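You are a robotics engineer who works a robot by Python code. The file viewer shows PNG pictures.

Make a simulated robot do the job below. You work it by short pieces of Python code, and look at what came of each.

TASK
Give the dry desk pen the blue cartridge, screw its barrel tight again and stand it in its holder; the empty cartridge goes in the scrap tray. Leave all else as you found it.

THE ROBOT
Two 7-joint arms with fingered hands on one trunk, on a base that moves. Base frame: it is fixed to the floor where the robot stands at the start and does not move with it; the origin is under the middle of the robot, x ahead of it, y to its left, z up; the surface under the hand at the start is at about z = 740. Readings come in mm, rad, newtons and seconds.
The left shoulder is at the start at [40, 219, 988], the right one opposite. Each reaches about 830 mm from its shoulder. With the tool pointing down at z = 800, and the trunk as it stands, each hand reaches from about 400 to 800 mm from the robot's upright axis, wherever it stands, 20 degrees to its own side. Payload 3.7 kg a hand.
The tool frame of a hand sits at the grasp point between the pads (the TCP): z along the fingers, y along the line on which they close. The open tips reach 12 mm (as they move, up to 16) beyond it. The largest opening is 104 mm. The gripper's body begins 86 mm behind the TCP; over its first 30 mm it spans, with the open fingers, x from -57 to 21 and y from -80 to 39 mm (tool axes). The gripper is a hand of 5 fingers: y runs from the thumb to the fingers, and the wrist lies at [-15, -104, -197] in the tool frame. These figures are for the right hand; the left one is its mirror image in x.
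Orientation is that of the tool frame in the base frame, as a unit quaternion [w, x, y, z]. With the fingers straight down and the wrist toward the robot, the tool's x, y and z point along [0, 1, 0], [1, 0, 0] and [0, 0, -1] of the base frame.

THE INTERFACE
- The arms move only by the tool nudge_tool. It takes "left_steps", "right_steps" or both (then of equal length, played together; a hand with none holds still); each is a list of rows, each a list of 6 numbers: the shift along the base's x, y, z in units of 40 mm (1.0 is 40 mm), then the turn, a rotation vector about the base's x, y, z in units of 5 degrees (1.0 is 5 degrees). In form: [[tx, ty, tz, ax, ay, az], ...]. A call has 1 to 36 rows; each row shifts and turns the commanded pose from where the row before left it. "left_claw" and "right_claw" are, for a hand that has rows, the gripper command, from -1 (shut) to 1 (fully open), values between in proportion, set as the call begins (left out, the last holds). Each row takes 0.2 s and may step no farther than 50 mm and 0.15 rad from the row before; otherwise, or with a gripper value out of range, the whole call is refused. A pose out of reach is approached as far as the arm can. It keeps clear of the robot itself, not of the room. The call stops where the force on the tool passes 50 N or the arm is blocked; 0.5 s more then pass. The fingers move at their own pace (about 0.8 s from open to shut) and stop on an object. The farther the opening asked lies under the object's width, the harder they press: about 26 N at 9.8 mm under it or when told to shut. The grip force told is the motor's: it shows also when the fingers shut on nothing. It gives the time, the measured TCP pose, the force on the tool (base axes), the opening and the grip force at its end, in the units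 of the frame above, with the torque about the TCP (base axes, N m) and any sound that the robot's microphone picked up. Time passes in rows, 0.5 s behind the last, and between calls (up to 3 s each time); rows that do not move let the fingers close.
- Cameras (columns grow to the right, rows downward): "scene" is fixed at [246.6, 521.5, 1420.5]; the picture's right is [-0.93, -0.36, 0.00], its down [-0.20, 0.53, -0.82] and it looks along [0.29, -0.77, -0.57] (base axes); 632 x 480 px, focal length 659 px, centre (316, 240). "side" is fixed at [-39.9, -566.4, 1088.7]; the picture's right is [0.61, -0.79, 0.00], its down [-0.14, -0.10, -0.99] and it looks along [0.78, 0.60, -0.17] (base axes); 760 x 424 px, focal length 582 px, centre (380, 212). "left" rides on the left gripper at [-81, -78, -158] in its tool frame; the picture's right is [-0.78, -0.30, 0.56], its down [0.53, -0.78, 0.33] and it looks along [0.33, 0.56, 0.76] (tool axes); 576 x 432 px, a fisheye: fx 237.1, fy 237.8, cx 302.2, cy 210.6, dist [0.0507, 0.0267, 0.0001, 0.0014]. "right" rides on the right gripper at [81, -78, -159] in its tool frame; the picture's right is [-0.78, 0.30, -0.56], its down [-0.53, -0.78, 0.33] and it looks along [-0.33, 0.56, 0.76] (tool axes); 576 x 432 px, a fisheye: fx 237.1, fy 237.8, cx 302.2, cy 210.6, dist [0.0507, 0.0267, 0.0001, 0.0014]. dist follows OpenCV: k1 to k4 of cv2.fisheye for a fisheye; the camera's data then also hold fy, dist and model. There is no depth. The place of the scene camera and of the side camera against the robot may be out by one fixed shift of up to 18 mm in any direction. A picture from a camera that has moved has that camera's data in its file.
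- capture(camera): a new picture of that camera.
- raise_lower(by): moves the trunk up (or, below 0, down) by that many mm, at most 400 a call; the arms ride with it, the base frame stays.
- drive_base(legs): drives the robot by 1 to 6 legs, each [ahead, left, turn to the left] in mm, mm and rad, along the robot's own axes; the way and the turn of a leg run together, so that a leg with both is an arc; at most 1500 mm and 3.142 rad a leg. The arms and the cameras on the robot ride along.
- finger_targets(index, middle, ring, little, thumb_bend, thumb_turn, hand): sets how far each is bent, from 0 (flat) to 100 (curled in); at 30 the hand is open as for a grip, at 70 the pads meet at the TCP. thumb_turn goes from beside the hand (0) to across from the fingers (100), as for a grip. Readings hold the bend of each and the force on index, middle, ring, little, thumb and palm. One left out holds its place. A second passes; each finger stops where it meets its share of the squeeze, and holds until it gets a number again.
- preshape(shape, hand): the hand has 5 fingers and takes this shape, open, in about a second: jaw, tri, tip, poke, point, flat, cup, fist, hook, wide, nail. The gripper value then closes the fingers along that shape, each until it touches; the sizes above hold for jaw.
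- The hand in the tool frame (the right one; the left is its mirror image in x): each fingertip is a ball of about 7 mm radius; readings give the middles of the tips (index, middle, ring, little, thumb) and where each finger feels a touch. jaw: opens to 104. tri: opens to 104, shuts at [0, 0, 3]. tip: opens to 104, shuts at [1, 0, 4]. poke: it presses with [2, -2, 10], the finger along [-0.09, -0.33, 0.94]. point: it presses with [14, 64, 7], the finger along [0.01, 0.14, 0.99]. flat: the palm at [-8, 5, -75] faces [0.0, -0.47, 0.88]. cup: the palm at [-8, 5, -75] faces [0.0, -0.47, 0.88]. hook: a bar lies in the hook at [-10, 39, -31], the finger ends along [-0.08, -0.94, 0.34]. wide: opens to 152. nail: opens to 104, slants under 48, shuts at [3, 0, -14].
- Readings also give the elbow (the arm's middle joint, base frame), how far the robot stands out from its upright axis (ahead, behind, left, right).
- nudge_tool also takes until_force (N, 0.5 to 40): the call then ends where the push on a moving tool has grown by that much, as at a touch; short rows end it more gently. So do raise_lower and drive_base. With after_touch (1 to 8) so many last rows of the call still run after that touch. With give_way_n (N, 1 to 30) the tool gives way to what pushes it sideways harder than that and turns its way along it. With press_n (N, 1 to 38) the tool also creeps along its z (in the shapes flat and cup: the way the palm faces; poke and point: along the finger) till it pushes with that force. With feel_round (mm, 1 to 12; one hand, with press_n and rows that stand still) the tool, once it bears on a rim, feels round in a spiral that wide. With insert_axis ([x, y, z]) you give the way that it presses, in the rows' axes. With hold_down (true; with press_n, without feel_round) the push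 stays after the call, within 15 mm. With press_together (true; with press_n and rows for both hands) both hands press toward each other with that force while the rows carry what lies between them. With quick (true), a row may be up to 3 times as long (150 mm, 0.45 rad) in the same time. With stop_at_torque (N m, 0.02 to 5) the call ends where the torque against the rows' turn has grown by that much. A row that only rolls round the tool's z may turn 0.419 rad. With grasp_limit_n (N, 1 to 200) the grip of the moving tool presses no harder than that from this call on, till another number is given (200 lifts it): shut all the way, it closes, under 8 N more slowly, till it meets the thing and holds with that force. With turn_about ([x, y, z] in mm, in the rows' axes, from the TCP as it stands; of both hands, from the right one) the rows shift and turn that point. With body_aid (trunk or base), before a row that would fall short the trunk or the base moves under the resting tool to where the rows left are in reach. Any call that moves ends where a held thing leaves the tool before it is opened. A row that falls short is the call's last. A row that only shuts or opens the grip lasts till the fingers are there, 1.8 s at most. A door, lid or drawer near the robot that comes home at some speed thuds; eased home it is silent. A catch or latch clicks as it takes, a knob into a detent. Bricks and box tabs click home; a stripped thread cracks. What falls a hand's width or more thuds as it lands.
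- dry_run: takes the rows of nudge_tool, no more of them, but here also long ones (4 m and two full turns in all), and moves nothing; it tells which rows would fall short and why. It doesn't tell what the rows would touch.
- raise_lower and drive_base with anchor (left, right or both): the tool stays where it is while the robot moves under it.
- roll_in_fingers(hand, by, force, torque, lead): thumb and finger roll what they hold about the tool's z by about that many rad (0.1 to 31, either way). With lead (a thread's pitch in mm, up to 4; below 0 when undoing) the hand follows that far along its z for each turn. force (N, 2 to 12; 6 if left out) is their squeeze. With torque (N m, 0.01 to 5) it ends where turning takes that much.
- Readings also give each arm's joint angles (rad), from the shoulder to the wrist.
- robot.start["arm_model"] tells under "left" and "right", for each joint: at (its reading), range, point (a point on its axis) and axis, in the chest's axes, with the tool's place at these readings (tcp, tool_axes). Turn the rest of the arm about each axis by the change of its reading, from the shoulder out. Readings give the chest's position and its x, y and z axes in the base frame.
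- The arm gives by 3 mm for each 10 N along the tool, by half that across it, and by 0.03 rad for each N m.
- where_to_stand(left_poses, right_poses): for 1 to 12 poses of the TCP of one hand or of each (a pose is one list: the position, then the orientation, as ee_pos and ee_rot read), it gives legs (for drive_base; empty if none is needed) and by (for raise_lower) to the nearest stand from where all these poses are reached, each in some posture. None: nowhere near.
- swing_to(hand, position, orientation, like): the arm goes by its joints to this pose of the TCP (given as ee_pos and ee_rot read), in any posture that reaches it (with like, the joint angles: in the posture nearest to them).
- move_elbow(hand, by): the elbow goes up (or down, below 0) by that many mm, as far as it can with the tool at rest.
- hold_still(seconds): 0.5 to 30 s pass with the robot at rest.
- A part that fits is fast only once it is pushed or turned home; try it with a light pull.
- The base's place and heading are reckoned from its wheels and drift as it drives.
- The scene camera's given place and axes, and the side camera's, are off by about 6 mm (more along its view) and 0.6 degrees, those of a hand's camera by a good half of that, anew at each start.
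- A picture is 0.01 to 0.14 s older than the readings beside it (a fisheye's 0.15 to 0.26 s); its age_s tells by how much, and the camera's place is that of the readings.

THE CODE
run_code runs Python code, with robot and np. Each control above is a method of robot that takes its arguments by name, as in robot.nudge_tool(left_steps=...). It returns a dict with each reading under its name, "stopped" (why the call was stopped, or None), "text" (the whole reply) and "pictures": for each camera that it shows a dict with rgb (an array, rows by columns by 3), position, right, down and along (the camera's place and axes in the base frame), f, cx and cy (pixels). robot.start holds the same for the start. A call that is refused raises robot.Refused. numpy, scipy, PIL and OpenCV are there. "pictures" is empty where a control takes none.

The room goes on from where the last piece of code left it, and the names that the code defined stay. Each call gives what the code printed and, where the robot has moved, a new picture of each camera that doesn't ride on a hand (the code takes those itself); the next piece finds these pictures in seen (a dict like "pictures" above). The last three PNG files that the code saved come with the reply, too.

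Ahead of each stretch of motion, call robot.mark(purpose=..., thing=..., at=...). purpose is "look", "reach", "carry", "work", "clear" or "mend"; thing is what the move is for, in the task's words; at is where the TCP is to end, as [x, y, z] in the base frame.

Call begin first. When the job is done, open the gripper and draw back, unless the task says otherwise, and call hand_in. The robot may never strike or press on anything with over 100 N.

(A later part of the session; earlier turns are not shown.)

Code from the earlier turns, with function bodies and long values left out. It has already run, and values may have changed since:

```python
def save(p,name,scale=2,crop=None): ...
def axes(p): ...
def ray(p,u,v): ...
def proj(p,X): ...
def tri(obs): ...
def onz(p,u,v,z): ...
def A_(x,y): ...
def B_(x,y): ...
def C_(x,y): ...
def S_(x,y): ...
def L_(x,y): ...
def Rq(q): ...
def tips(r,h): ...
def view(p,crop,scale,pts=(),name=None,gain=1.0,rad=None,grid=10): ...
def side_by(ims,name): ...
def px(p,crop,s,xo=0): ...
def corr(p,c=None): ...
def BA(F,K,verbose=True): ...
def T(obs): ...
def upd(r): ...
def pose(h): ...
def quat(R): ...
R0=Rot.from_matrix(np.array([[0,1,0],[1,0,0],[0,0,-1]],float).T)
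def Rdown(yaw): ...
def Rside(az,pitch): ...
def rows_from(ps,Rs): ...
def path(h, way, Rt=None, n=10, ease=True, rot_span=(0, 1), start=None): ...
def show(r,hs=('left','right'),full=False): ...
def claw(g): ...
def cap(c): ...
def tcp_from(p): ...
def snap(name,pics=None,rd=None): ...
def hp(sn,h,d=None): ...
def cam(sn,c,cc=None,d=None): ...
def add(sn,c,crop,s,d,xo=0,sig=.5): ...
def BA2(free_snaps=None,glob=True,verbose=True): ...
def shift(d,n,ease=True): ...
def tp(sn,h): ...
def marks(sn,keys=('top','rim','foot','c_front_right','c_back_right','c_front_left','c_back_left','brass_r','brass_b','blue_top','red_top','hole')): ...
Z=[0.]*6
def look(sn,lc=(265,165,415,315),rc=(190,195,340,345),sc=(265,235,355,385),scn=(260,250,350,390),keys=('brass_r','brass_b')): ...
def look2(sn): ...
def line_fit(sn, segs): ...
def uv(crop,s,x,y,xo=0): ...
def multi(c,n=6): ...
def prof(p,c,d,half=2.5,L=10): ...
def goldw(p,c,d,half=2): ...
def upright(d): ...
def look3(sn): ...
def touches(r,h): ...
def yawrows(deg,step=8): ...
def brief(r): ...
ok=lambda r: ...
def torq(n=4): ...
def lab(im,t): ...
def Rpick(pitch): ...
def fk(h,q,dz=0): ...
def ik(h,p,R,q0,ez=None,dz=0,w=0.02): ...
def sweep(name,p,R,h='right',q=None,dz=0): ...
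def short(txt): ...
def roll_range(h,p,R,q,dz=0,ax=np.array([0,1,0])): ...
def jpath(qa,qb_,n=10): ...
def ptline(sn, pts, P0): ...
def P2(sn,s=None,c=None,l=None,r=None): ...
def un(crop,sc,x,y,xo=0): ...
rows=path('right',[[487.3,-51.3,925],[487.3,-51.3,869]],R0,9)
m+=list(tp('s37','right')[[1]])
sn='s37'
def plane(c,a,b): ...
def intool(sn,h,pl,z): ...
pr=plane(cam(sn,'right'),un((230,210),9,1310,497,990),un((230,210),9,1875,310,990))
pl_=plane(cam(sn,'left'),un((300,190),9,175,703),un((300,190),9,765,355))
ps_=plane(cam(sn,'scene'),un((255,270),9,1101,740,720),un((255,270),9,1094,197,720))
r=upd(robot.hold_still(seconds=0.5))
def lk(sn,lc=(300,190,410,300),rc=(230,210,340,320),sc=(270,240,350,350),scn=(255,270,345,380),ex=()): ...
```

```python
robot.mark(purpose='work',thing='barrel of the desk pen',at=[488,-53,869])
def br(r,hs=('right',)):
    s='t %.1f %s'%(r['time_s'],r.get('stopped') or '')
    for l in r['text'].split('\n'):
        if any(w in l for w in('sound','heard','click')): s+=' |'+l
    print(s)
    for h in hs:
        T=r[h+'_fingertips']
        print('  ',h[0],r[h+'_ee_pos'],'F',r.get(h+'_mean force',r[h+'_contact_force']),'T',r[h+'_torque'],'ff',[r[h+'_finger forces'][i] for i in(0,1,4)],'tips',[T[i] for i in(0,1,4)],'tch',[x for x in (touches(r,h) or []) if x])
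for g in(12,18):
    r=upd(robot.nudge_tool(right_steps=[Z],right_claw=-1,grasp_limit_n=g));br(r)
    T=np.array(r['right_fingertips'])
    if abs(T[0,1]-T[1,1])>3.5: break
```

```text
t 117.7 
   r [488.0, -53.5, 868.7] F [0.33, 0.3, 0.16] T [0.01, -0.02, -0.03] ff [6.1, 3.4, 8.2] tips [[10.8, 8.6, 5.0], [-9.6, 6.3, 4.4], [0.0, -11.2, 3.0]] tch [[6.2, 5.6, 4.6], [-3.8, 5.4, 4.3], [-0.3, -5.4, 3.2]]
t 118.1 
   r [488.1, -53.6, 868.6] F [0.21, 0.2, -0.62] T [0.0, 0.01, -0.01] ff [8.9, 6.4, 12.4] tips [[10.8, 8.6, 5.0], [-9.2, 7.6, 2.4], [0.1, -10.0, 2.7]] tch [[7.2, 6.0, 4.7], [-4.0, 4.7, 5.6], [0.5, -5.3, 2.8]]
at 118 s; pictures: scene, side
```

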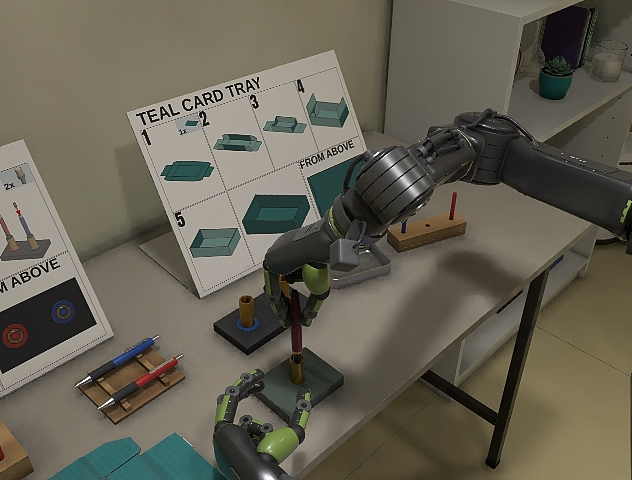

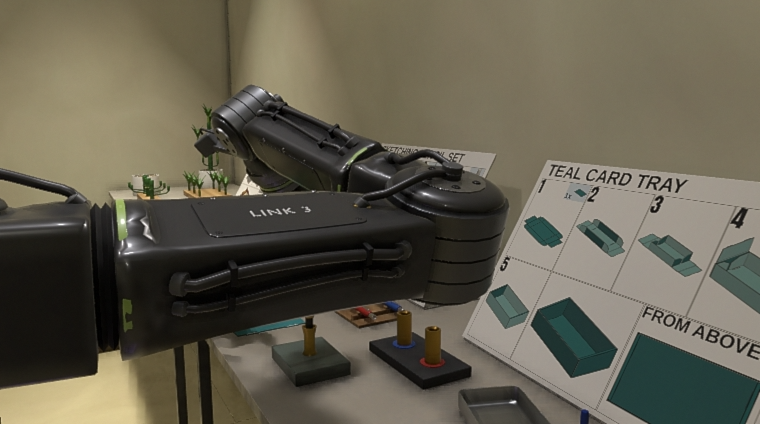

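```python
for i in range(2):
    r=upd(robot.hold_still(seconds=0.5));br(r)
print(r['right_bend'],r['right_finger_force'],r['right_finger_gap'])
lk('s39')
```

```text
t 118.7 
   r [488.0, -53.6, 868.7] F [0.4, 0.03, 0.25] T [0.02, -0.02, -0.02] ff [8.8, 6.6, 12.4] tips [[10.8, 8.6, 5.0], [-7.8, 7.0, 2.5], [0.1, -10.0, 2.7]] tch [[7.3, 6.1, 5.0], [-4.3, 4.8, 5.9], [0.0, -4.9, 3.0]]
t 119.2 
   r [488.0, -53.5, 868.7] F [0.47, 0.02, -0.04] T [-0.01, -0.03, 0.0] ff [8.8, 6.5, 12.4] tips [[10.8, 8.6, 5.0], [-7.8, 7.0, 2.5], [0.1, -10.0, 2.7]] tch [[7.8, 6.0, 5.5], [-4.1, 5.2, 6.2], [0.7, -4.2, 3.3]]
[67.0, 70.0, 100.0, 100.0, 68.0, 100.0] 12.5 2.3
at 119 s; pictures: scene, side, b.png, c.png
```

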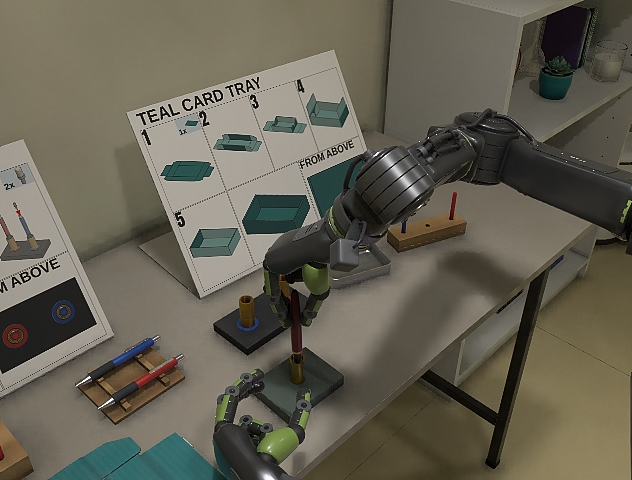

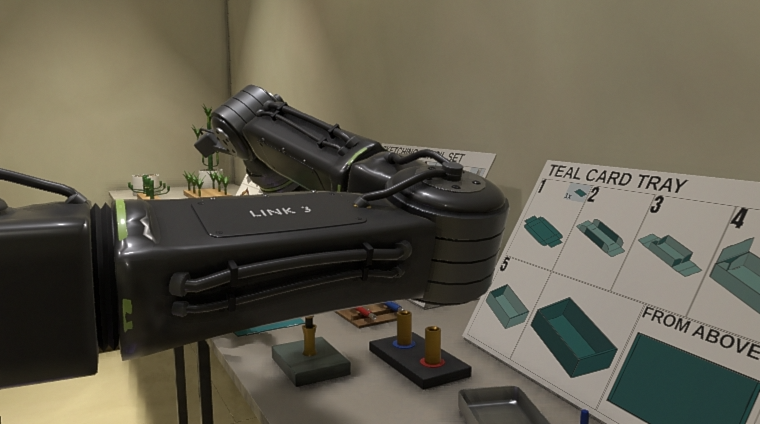

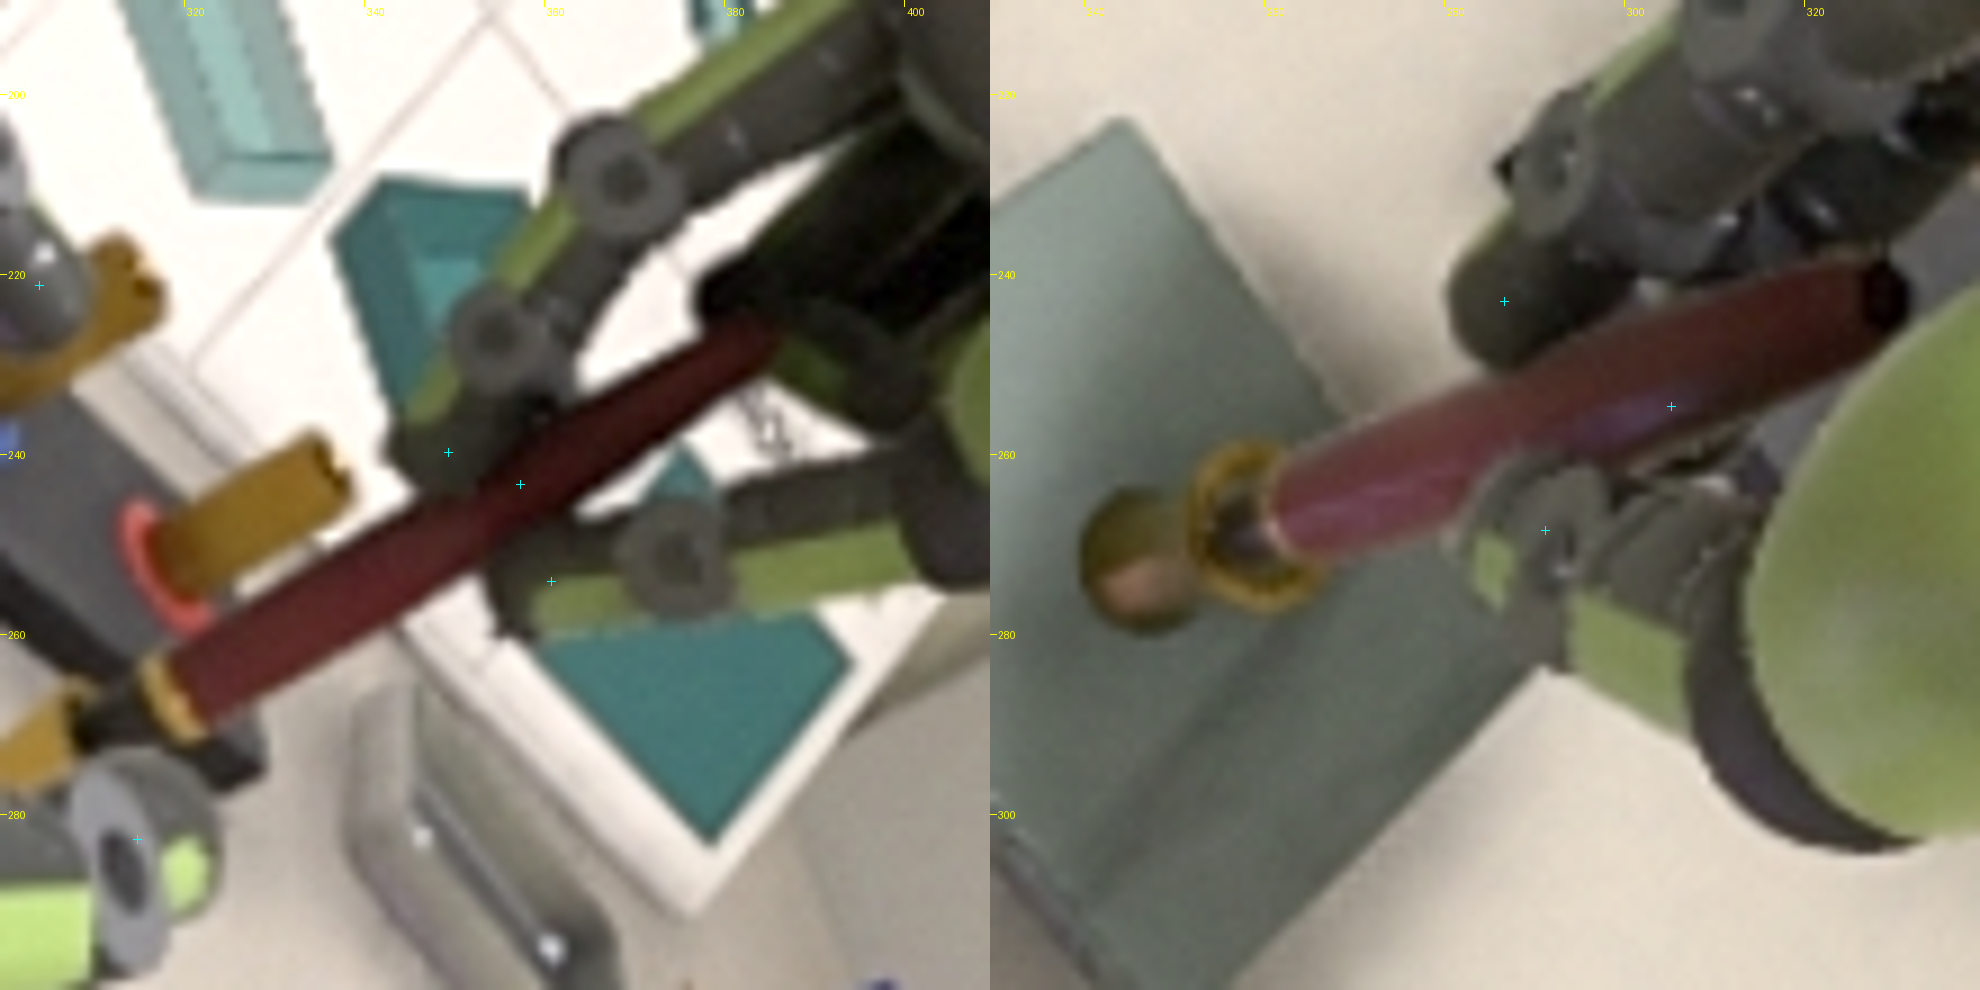

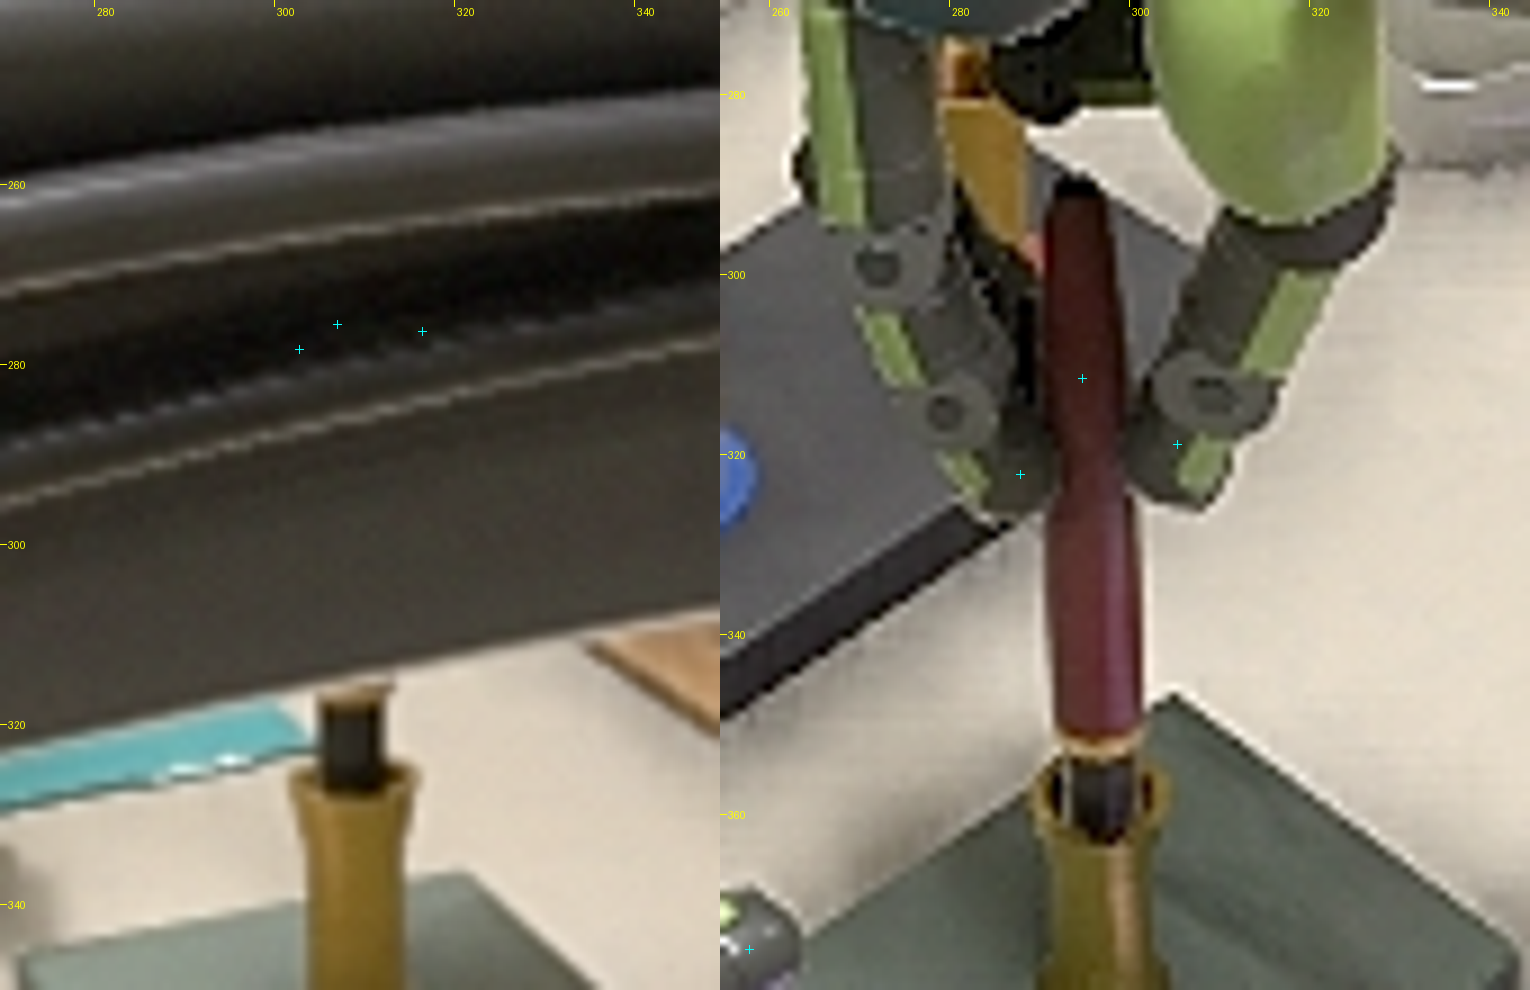

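```python
r=upd(robot.nudge_tool(right_steps=[Z],right_claw=-1,grasp_limit_n=26));br(r);print(r['right_bend'],r['right_finger_force'])
r=upd(robot.hold_still(seconds=0.5));br(r);print(r['right_bend'],r['right_finger_force'])
p1=cap('right')
r=upd(robot.nudge_tool(right_steps=[Z],right_claw=-1,grasp_limit_n=14));br(r);print(r['right_bend'],r['right_finger_force'])
lk('s40')
view(p1,(230,210,340,320),9,[],name='a.png',gain=1.6,grid=20)
```

```text
t 119.9 
   r [488.1, -53.6, 868.7] F [0.42, 0.12, -0.1] T [-0.03, -0.01, -0.01] ff [14.3, 10.0, 17.0] tips [[8.9, 8.9, 5.2], [-8.6, 6.5, 2.5], [1.0, -10.2, 3.7]] tch [[7.1, 5.3, 5.2], [-4.3, 3.9, 6.8], [1.2, -5.1, 3.0]]
[67.0, 70.0, 100.0, 100.0, 68.0, 100.0] 18.5
t 120.4 
   r [488.0, -53.3, 868.7] F [0.24, 0.27, 0.06] T [0.04, -0.07, 0.01] ff [16.9, 8.3, 15.6] tips [[10.1, 10.3, 4.6], [-9.4, 3.6, 2.7], [-0.1, -8.0, 2.0]] tch [[6.9, 7.5, 4.9], [-5.4, 3.7, 4.5], [-0.5, -2.8, 3.0]]
[66.0, 71.0, 100.0, 100.0, 69.0, 100.0] 18.0
t 121.0 
   r [487.9, -53.5, 868.7] F [-0.06, 0.87, -0.16] T [0.01, -0.04, 0.0] ff [10.9, 5.2, 7.9] tips [[10.4, 11.4, 4.6], [-8.9, 3.5, 2.4], [0.9, -7.5, 2.3]] tch [[7.2, 7.7, 5.0], [-4.8, 4.9, 3.4], [1.4, -3.4, 2.2]]
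[65.0, 71.0, 100.0, 100.0, 69.0, 100.0] 9.8
at 121 s; pictures: scene, side, b.png, c.png, a.png
```

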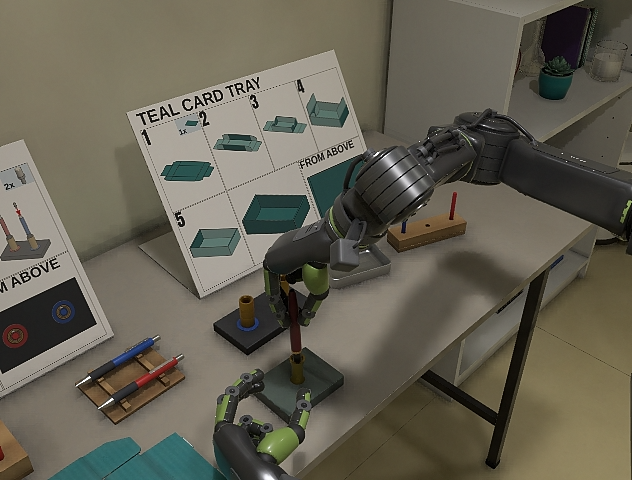

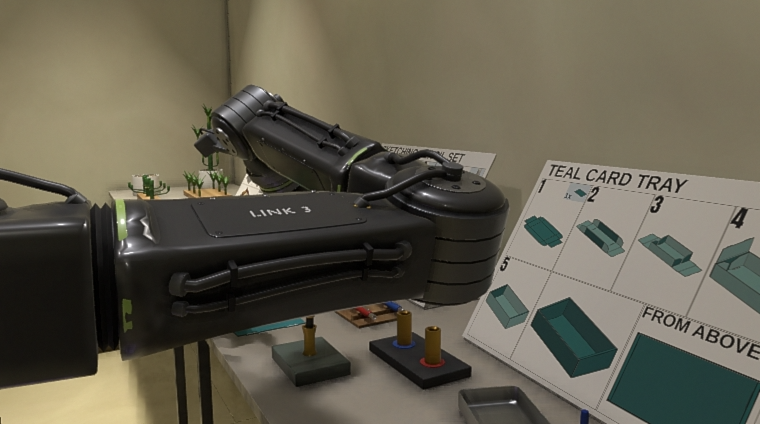

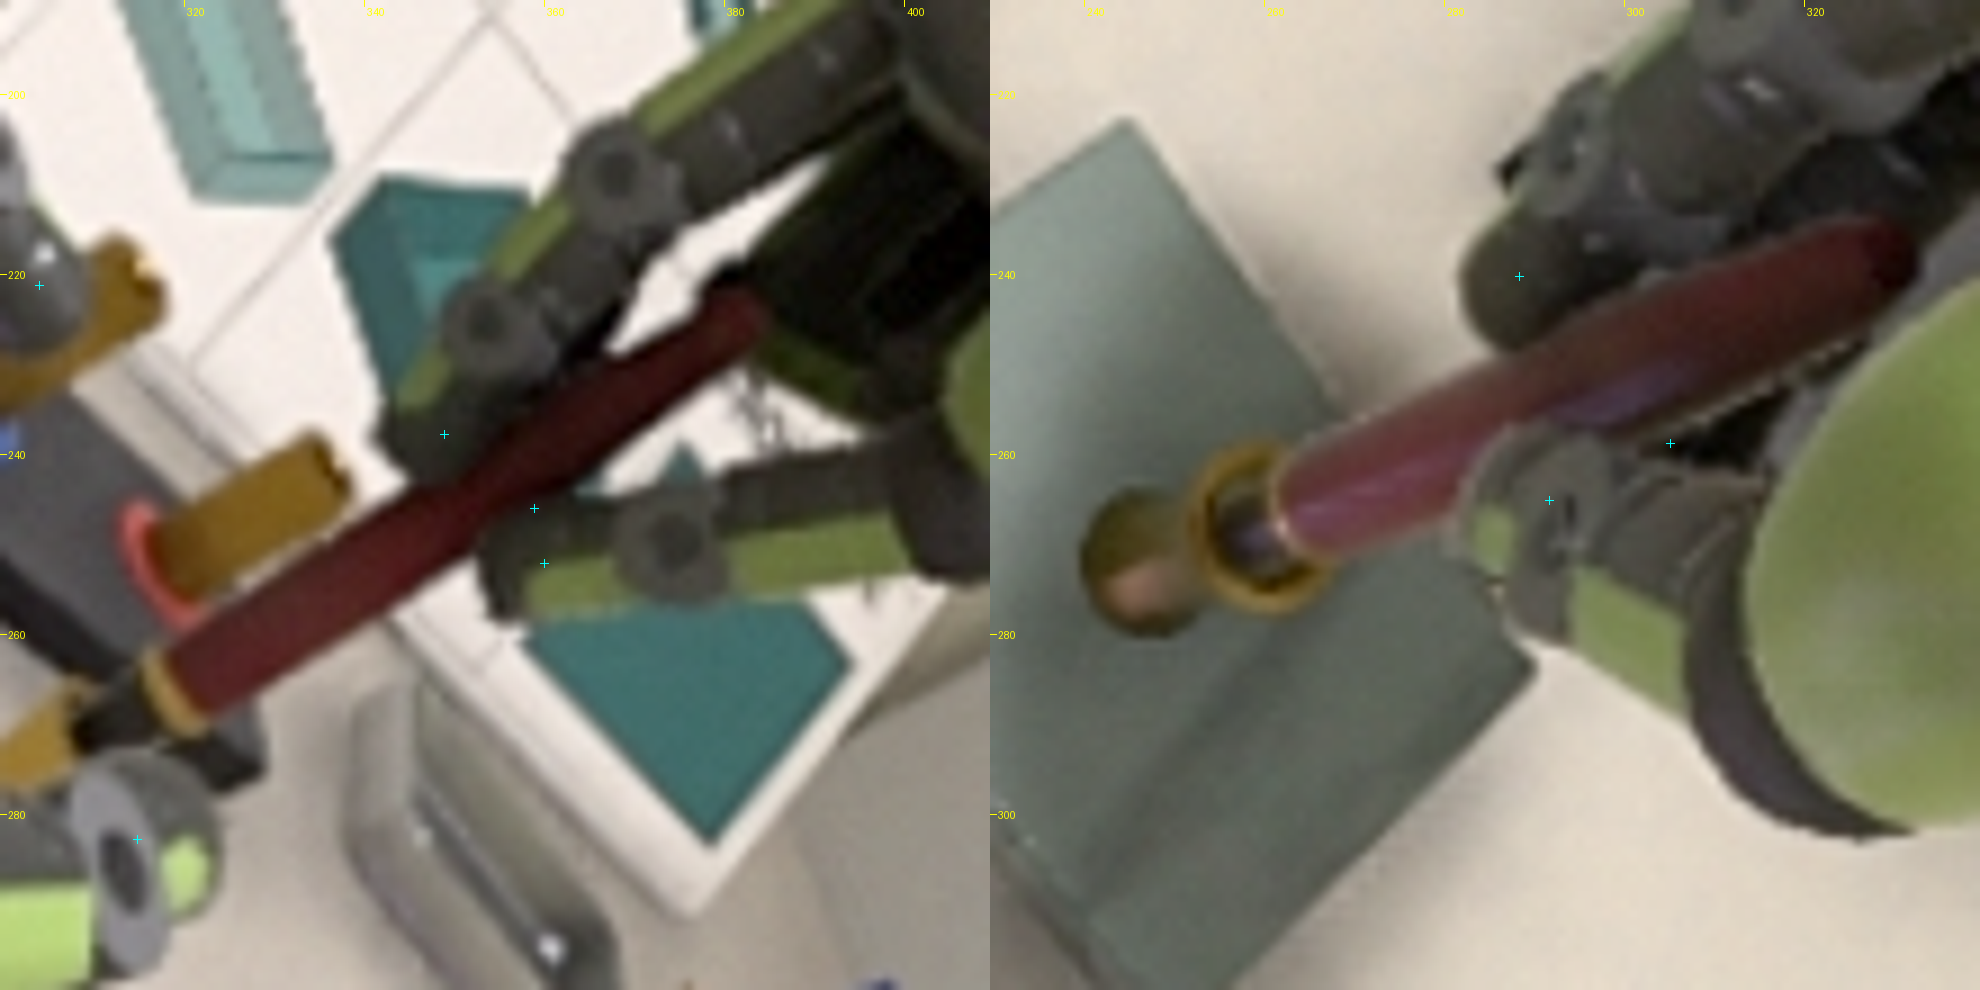

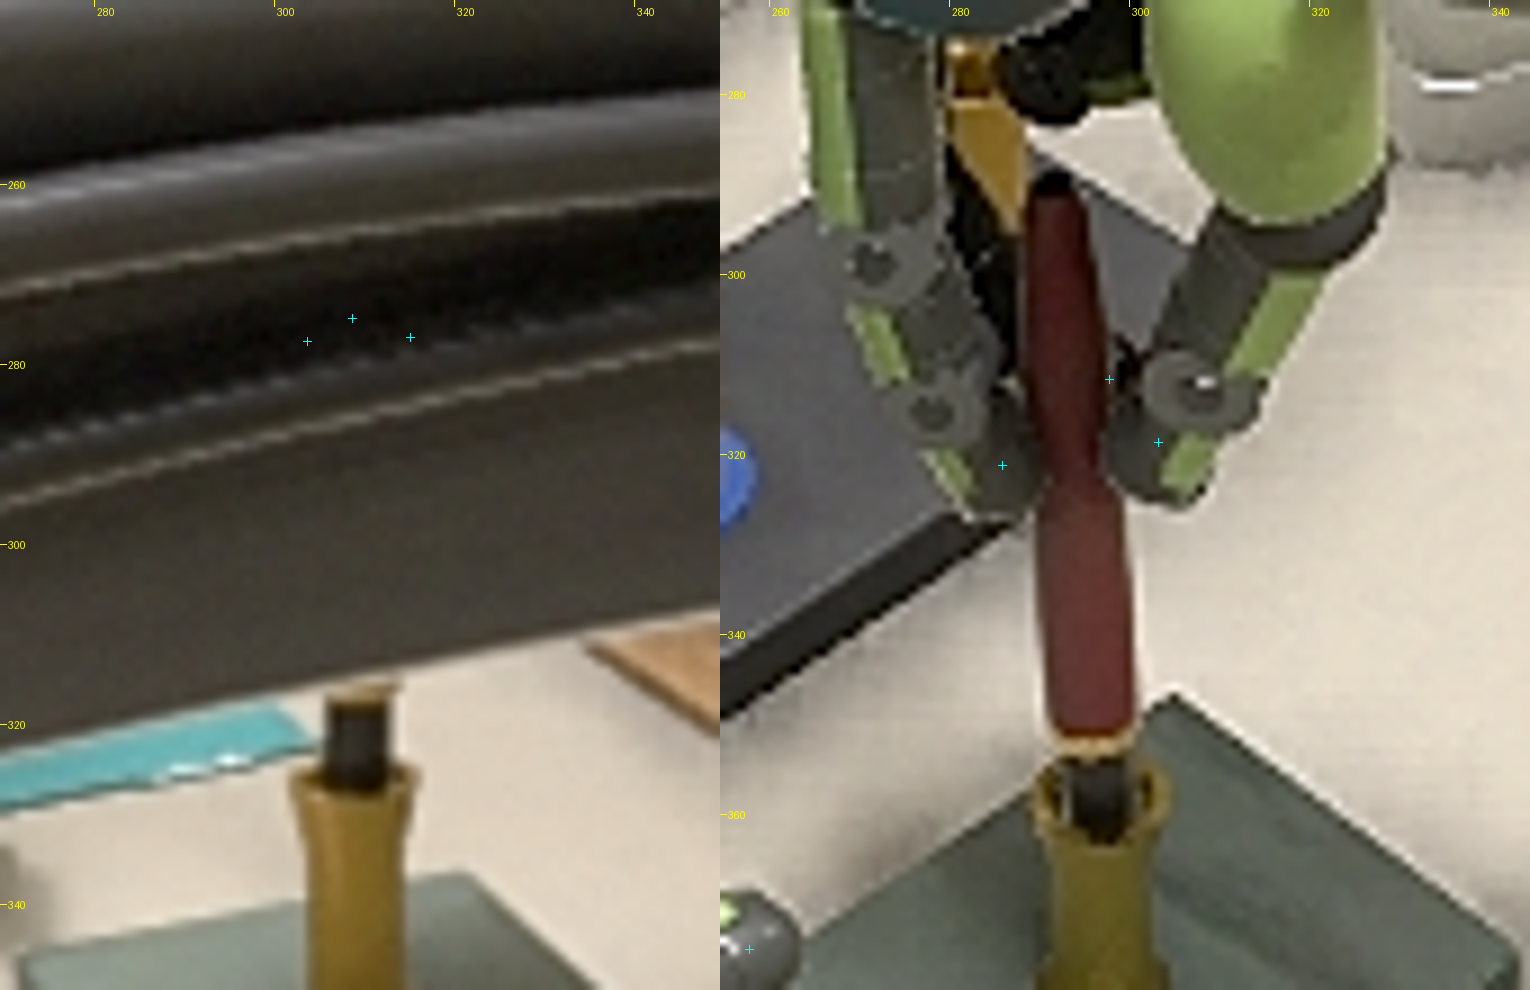

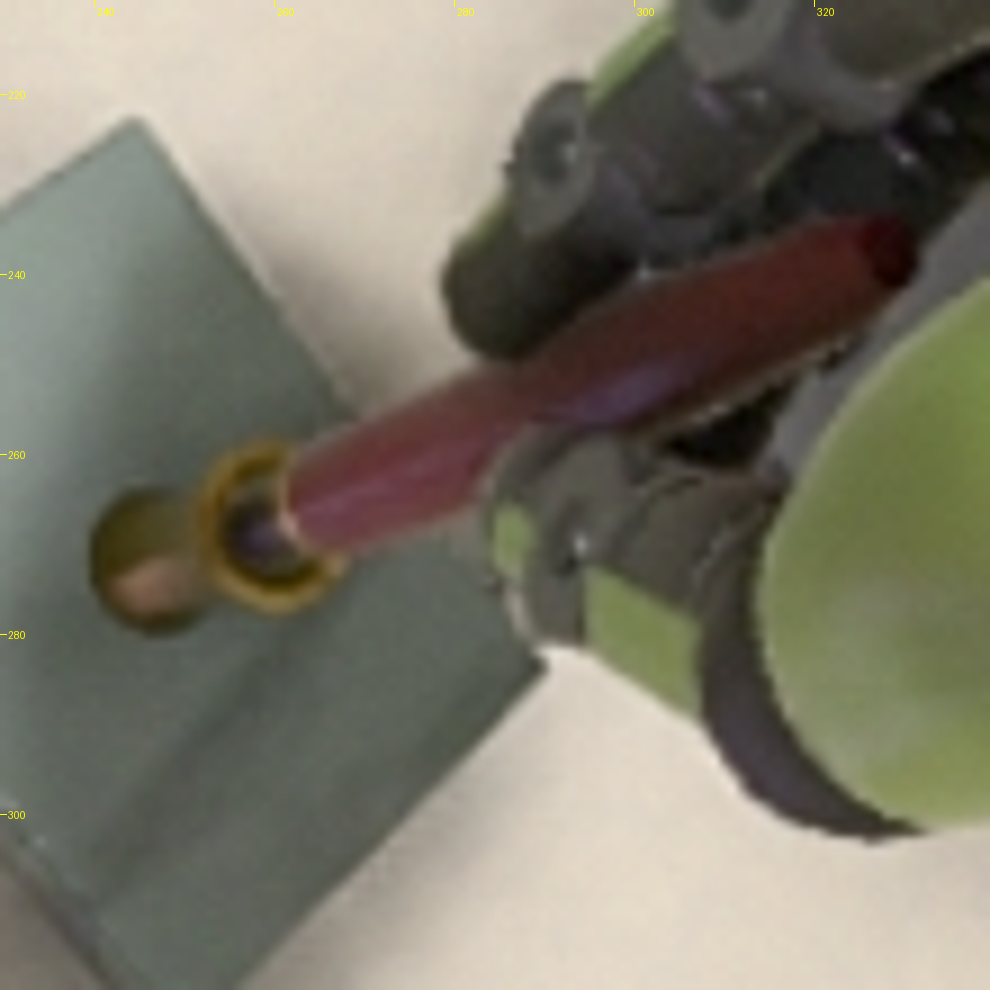

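```python
robot.mark(purpose='mend',thing='barrel of the desk pen',at=[488,-53,869])
r=upd(robot.finger_targets(index=62,middle=62,thumb_bend=62,hand='right'));br(r);print(r['right_bend'],r['right_finger_force'],r['right_shape'],r['right_fingertips'])
lk('s41')
```

```text
t 122.3 
   r [488.0, -53.5, 868.8] F [0.03, 0.15, -0.12] T [0.0, 0.0, -0.01] ff [0.0, 0.1, 0.0] tips [[9.4, 16.8, 4.0], [-10.3, 17.6, 3.2], [0.2, -18.0, 3.0]] tch []
[62.0, 62.0, 100.0, 100.0, 62.0, 100.0] 0.0 fingers [[9.4, 16.8, 4.0], [-10.3, 17.6, 3.2], [-24.8, -4.0, -66.1], [-37.8, -5.1, -70.8], [0.2, -18.0, 3.0]]
at 122 s; pictures: scene, side, b.png, c.png
```

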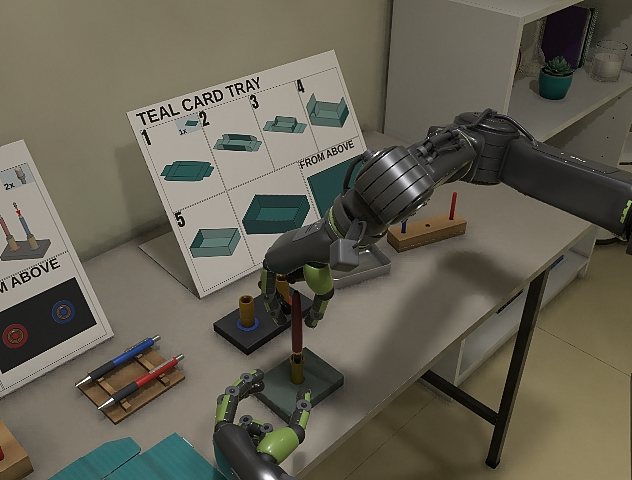

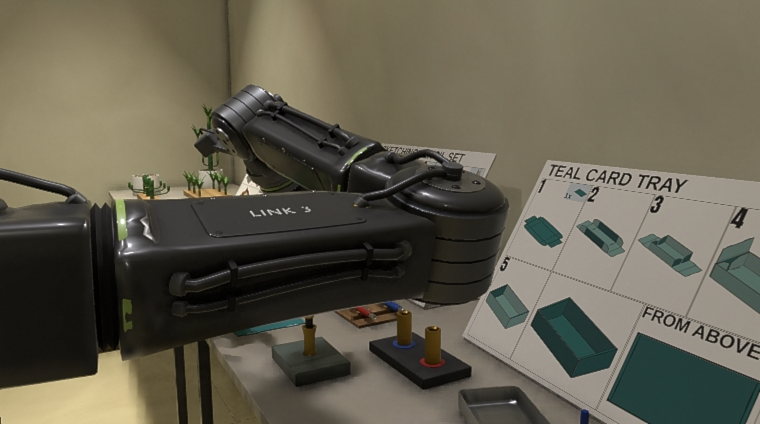

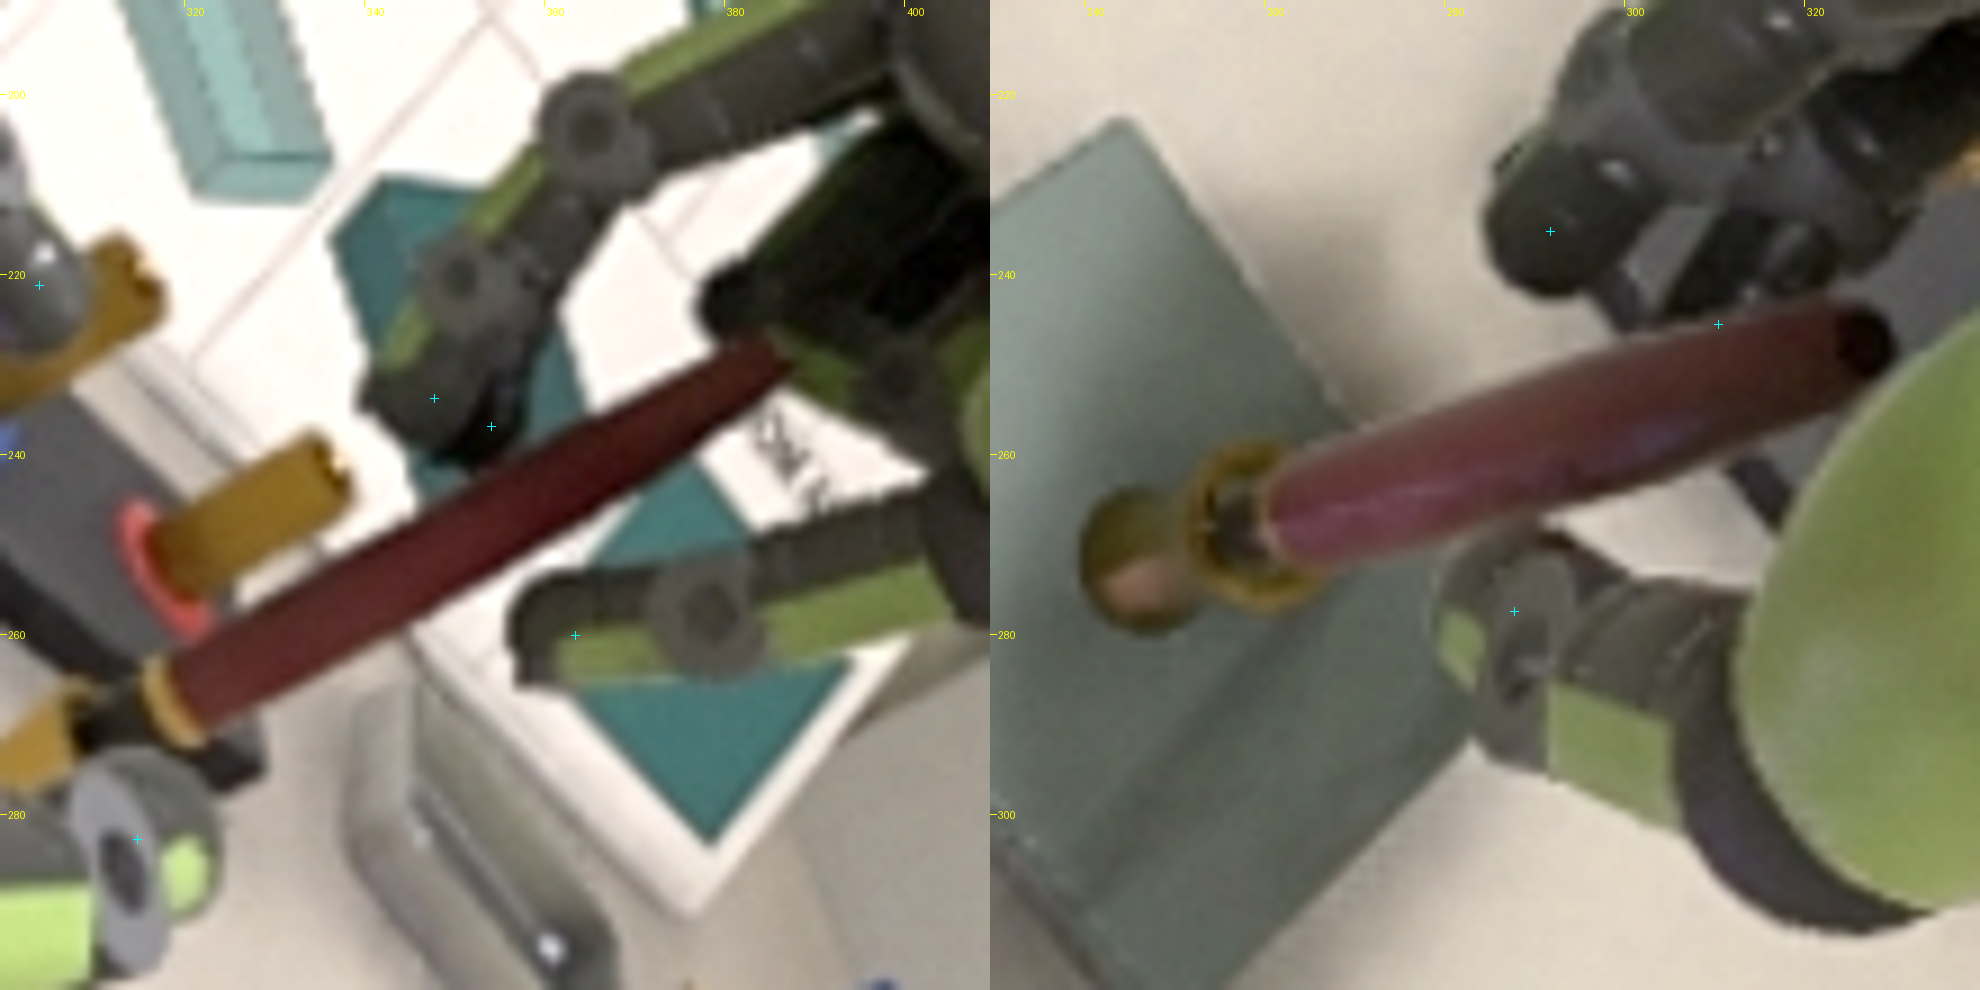

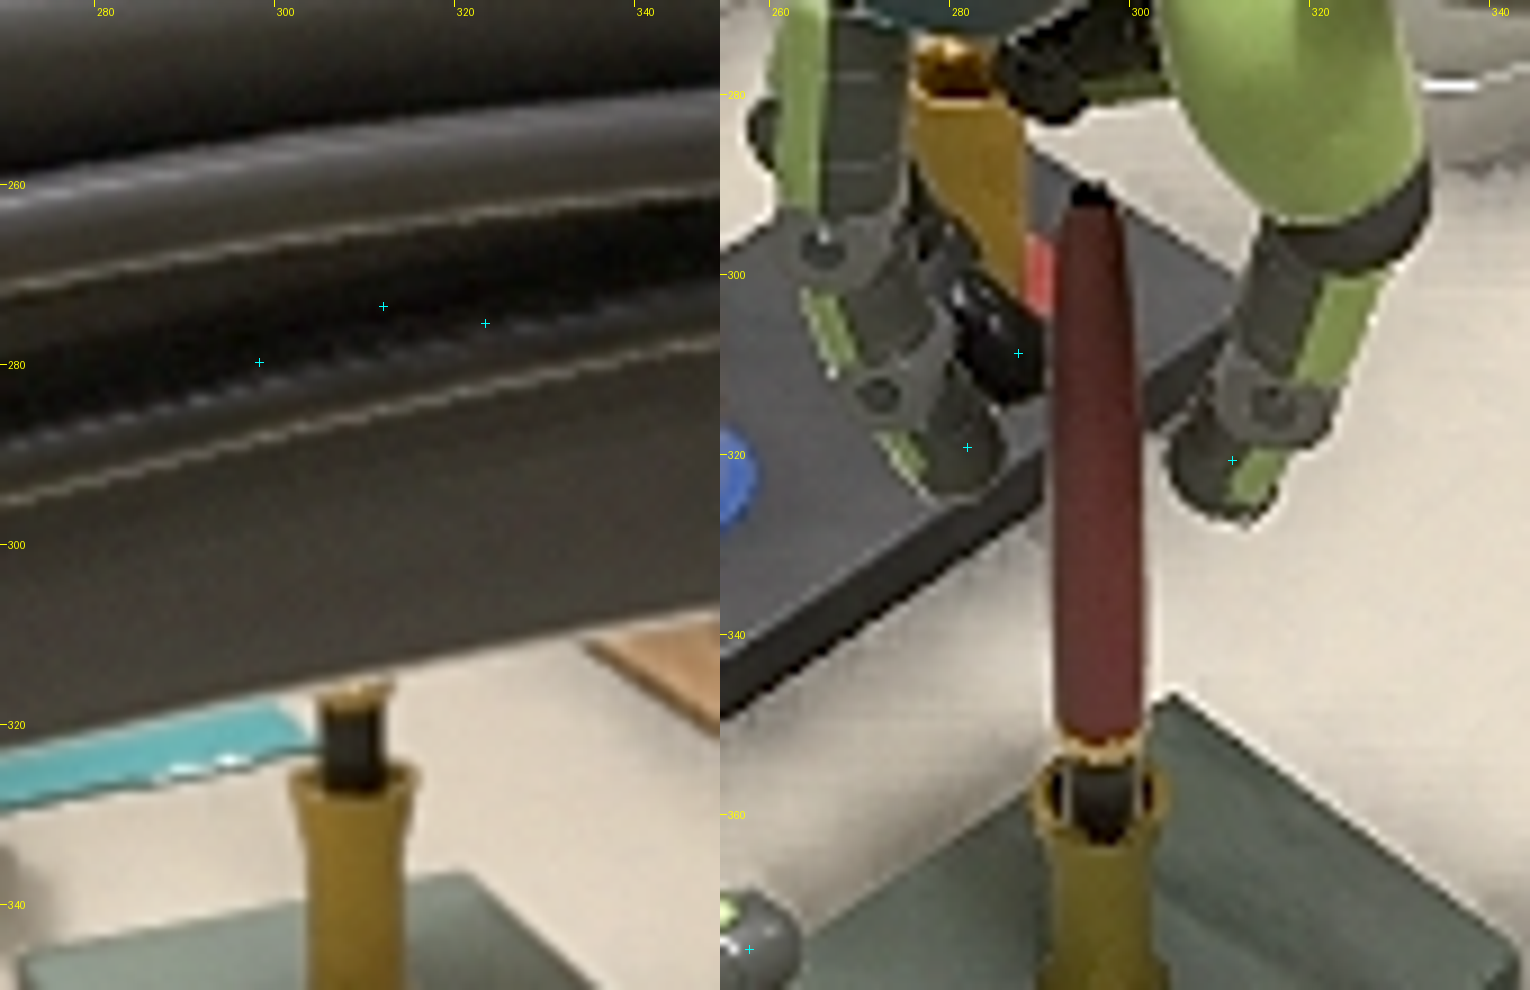

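```python
robot.mark(purpose='reach',thing='barrel of the desk pen',at=[488,-53,869])
r=upd(robot.finger_targets(index=68.5,middle=69,thumb_bend=68.5,hand='right'));br(r);print(r['right_bend'],r['right_finger_force'],r['right_shape'])
```

```text
t 123.5 
   r [488.2, -53.5, 869.3] F [-0.02, -0.14, 0.61] T [0.0, -0.04, -0.03] ff [3.7, 0.0, 3.9] tips [[6.8, 13.5, 5.1], [-10.5, 8.2, 4.2], [-1.3, -10.2, 2.9]] tch [[4.4, 8.2, 5.2], [-0.4, -3.2, 4.1]]
[64.0, 69.0, 100.0, 100.0, 69.0, 100.0] 4.3 fingers
at 124 s; pictures: scene, side
```

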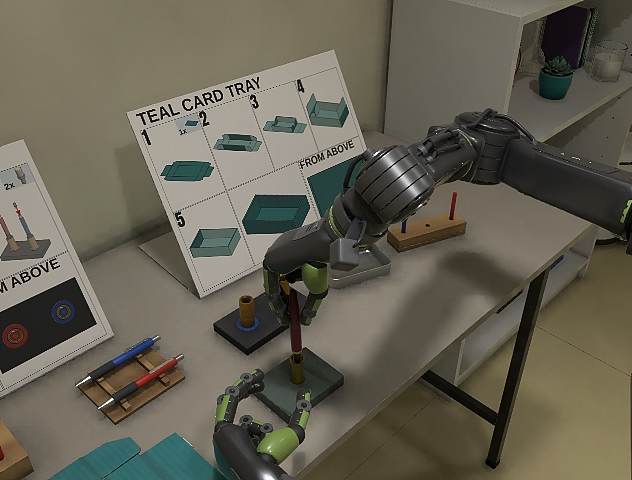

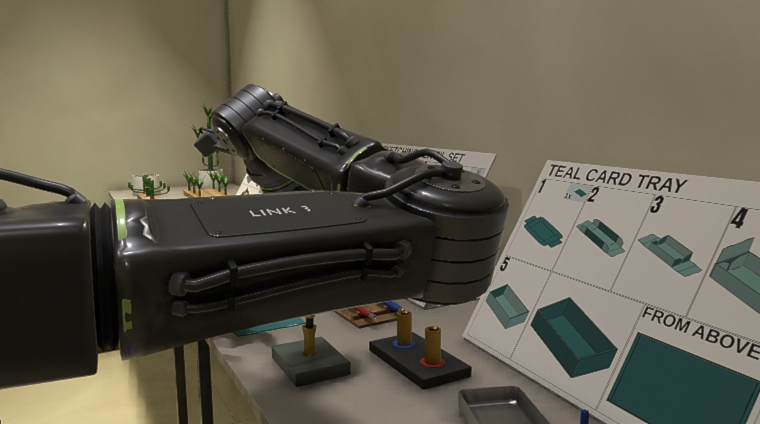

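```python
print(r['text'])
r=upd(robot.nudge_tool(right_steps=[Z,Z,Z],grasp_limit_n=200));br(r);print(r['right_bend'],r['right_finger_force'],r['right_shape'])
lk('s42')
```

```text
time_s: 123.5
left_ee_pos: [470.9, 45.7, 845.2]
left_ee_rot: [0.501, 0.5, 0.499, -0.5]
left_contact_force: [0.6, 0.6, 1.1]
left_mean force: [-0.04, -0.11, 0.11]
left_torque: [0.0, 0.0, -0.02]
left_finger_gap: 38.3
left_finger_force: 0.0
left_shape: tri
left_bend: [55.0, 55.0, 95.0, 96.0, 55.0, 100.0]
left_finger forces: [0.1, 0.1, 0.0, 0.0, 0.0, 0.0]
left_fingertips: [[-9.7, 27.3, 3.8], [9.4, 27.6, 3.6], [25.8, -6.6, -56.0], [36.7, -7.4, -62.5], [0.1, -27.7, 3.3]]
left_joint angles: [0.49, 0.841, -0.763, 2.007, 1.527, -0.169, 0.995]
left_elbow: [157.3, 447.7, 799.3]
right_ee_pos: [488.2, -53.5, 869.3]
right_ee_rot: [-0.004, 0.707, 0.707, -0.001]
right_contact_force: [-0.3, -0.1, 1.6]
right_mean force: [-0.02, -0.14, 0.61]
right_torque: [0.0, -0.04, -0.03]
right_finger_gap: 9.0
right_finger_force: 4.3
right_shape: fingers
right_bend: [64.0, 69.0, 100.0, 100.0, 69.0, 100.0]
right_finger forces: [3.7, 0.0, 0.0, 0.1, 3.9, 0.2]
right_fingertips: [[6.8, 13.5, 5.1], [-10.5, 8.2, 4.2], [-24.8, -4.0, -66.1], [-37.8, -5.1, -70.8], [-1.3, -10.2, 2.9]]
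right_touch: [[4.4, 8.2, 5.2], -, -, -, [-0.4, -3.2, 4.1]]
right_joint angles: [1.55, 0.476, -1.281, 1.918, 1.009, -1.714, 1.316]
right_elbow: [331.9, -350.4, 987.3]
trunk travel left (down, up): [-224.0, 248.0]
robot x, y, heading: [-1.2, 0.9, -0.001]
stands out: [539.0, 428.0, 525.0, 414.0]
chest position: [0.4, 1.0, 988.0]
chest axes: [[1.0, 0.0, -0.0012], [0.0, 1.0, -0.0007], [0.0012, 0.0007, 1.0]]
t 124.6 
   r [487.8, -53.5, 869.4] F [0.23, 0.02, 0.96] T [0.01, 0.01, 0.03] ff [4.5, 0.0, 4.4] tips [[7.0, 11.2, 4.4], [-10.5, 8.2, 4.2], [-0.2, -10.7, 4.7]] tch [[5.2, 7.1, 4.3], [0.3, -4.3, 4.2]]
[65.0, 69.0, 100.0, 100.0, 69.0, 100.0] 4.8 fingers
at 125 s; pictures: scene, side, b.png, c.png
```

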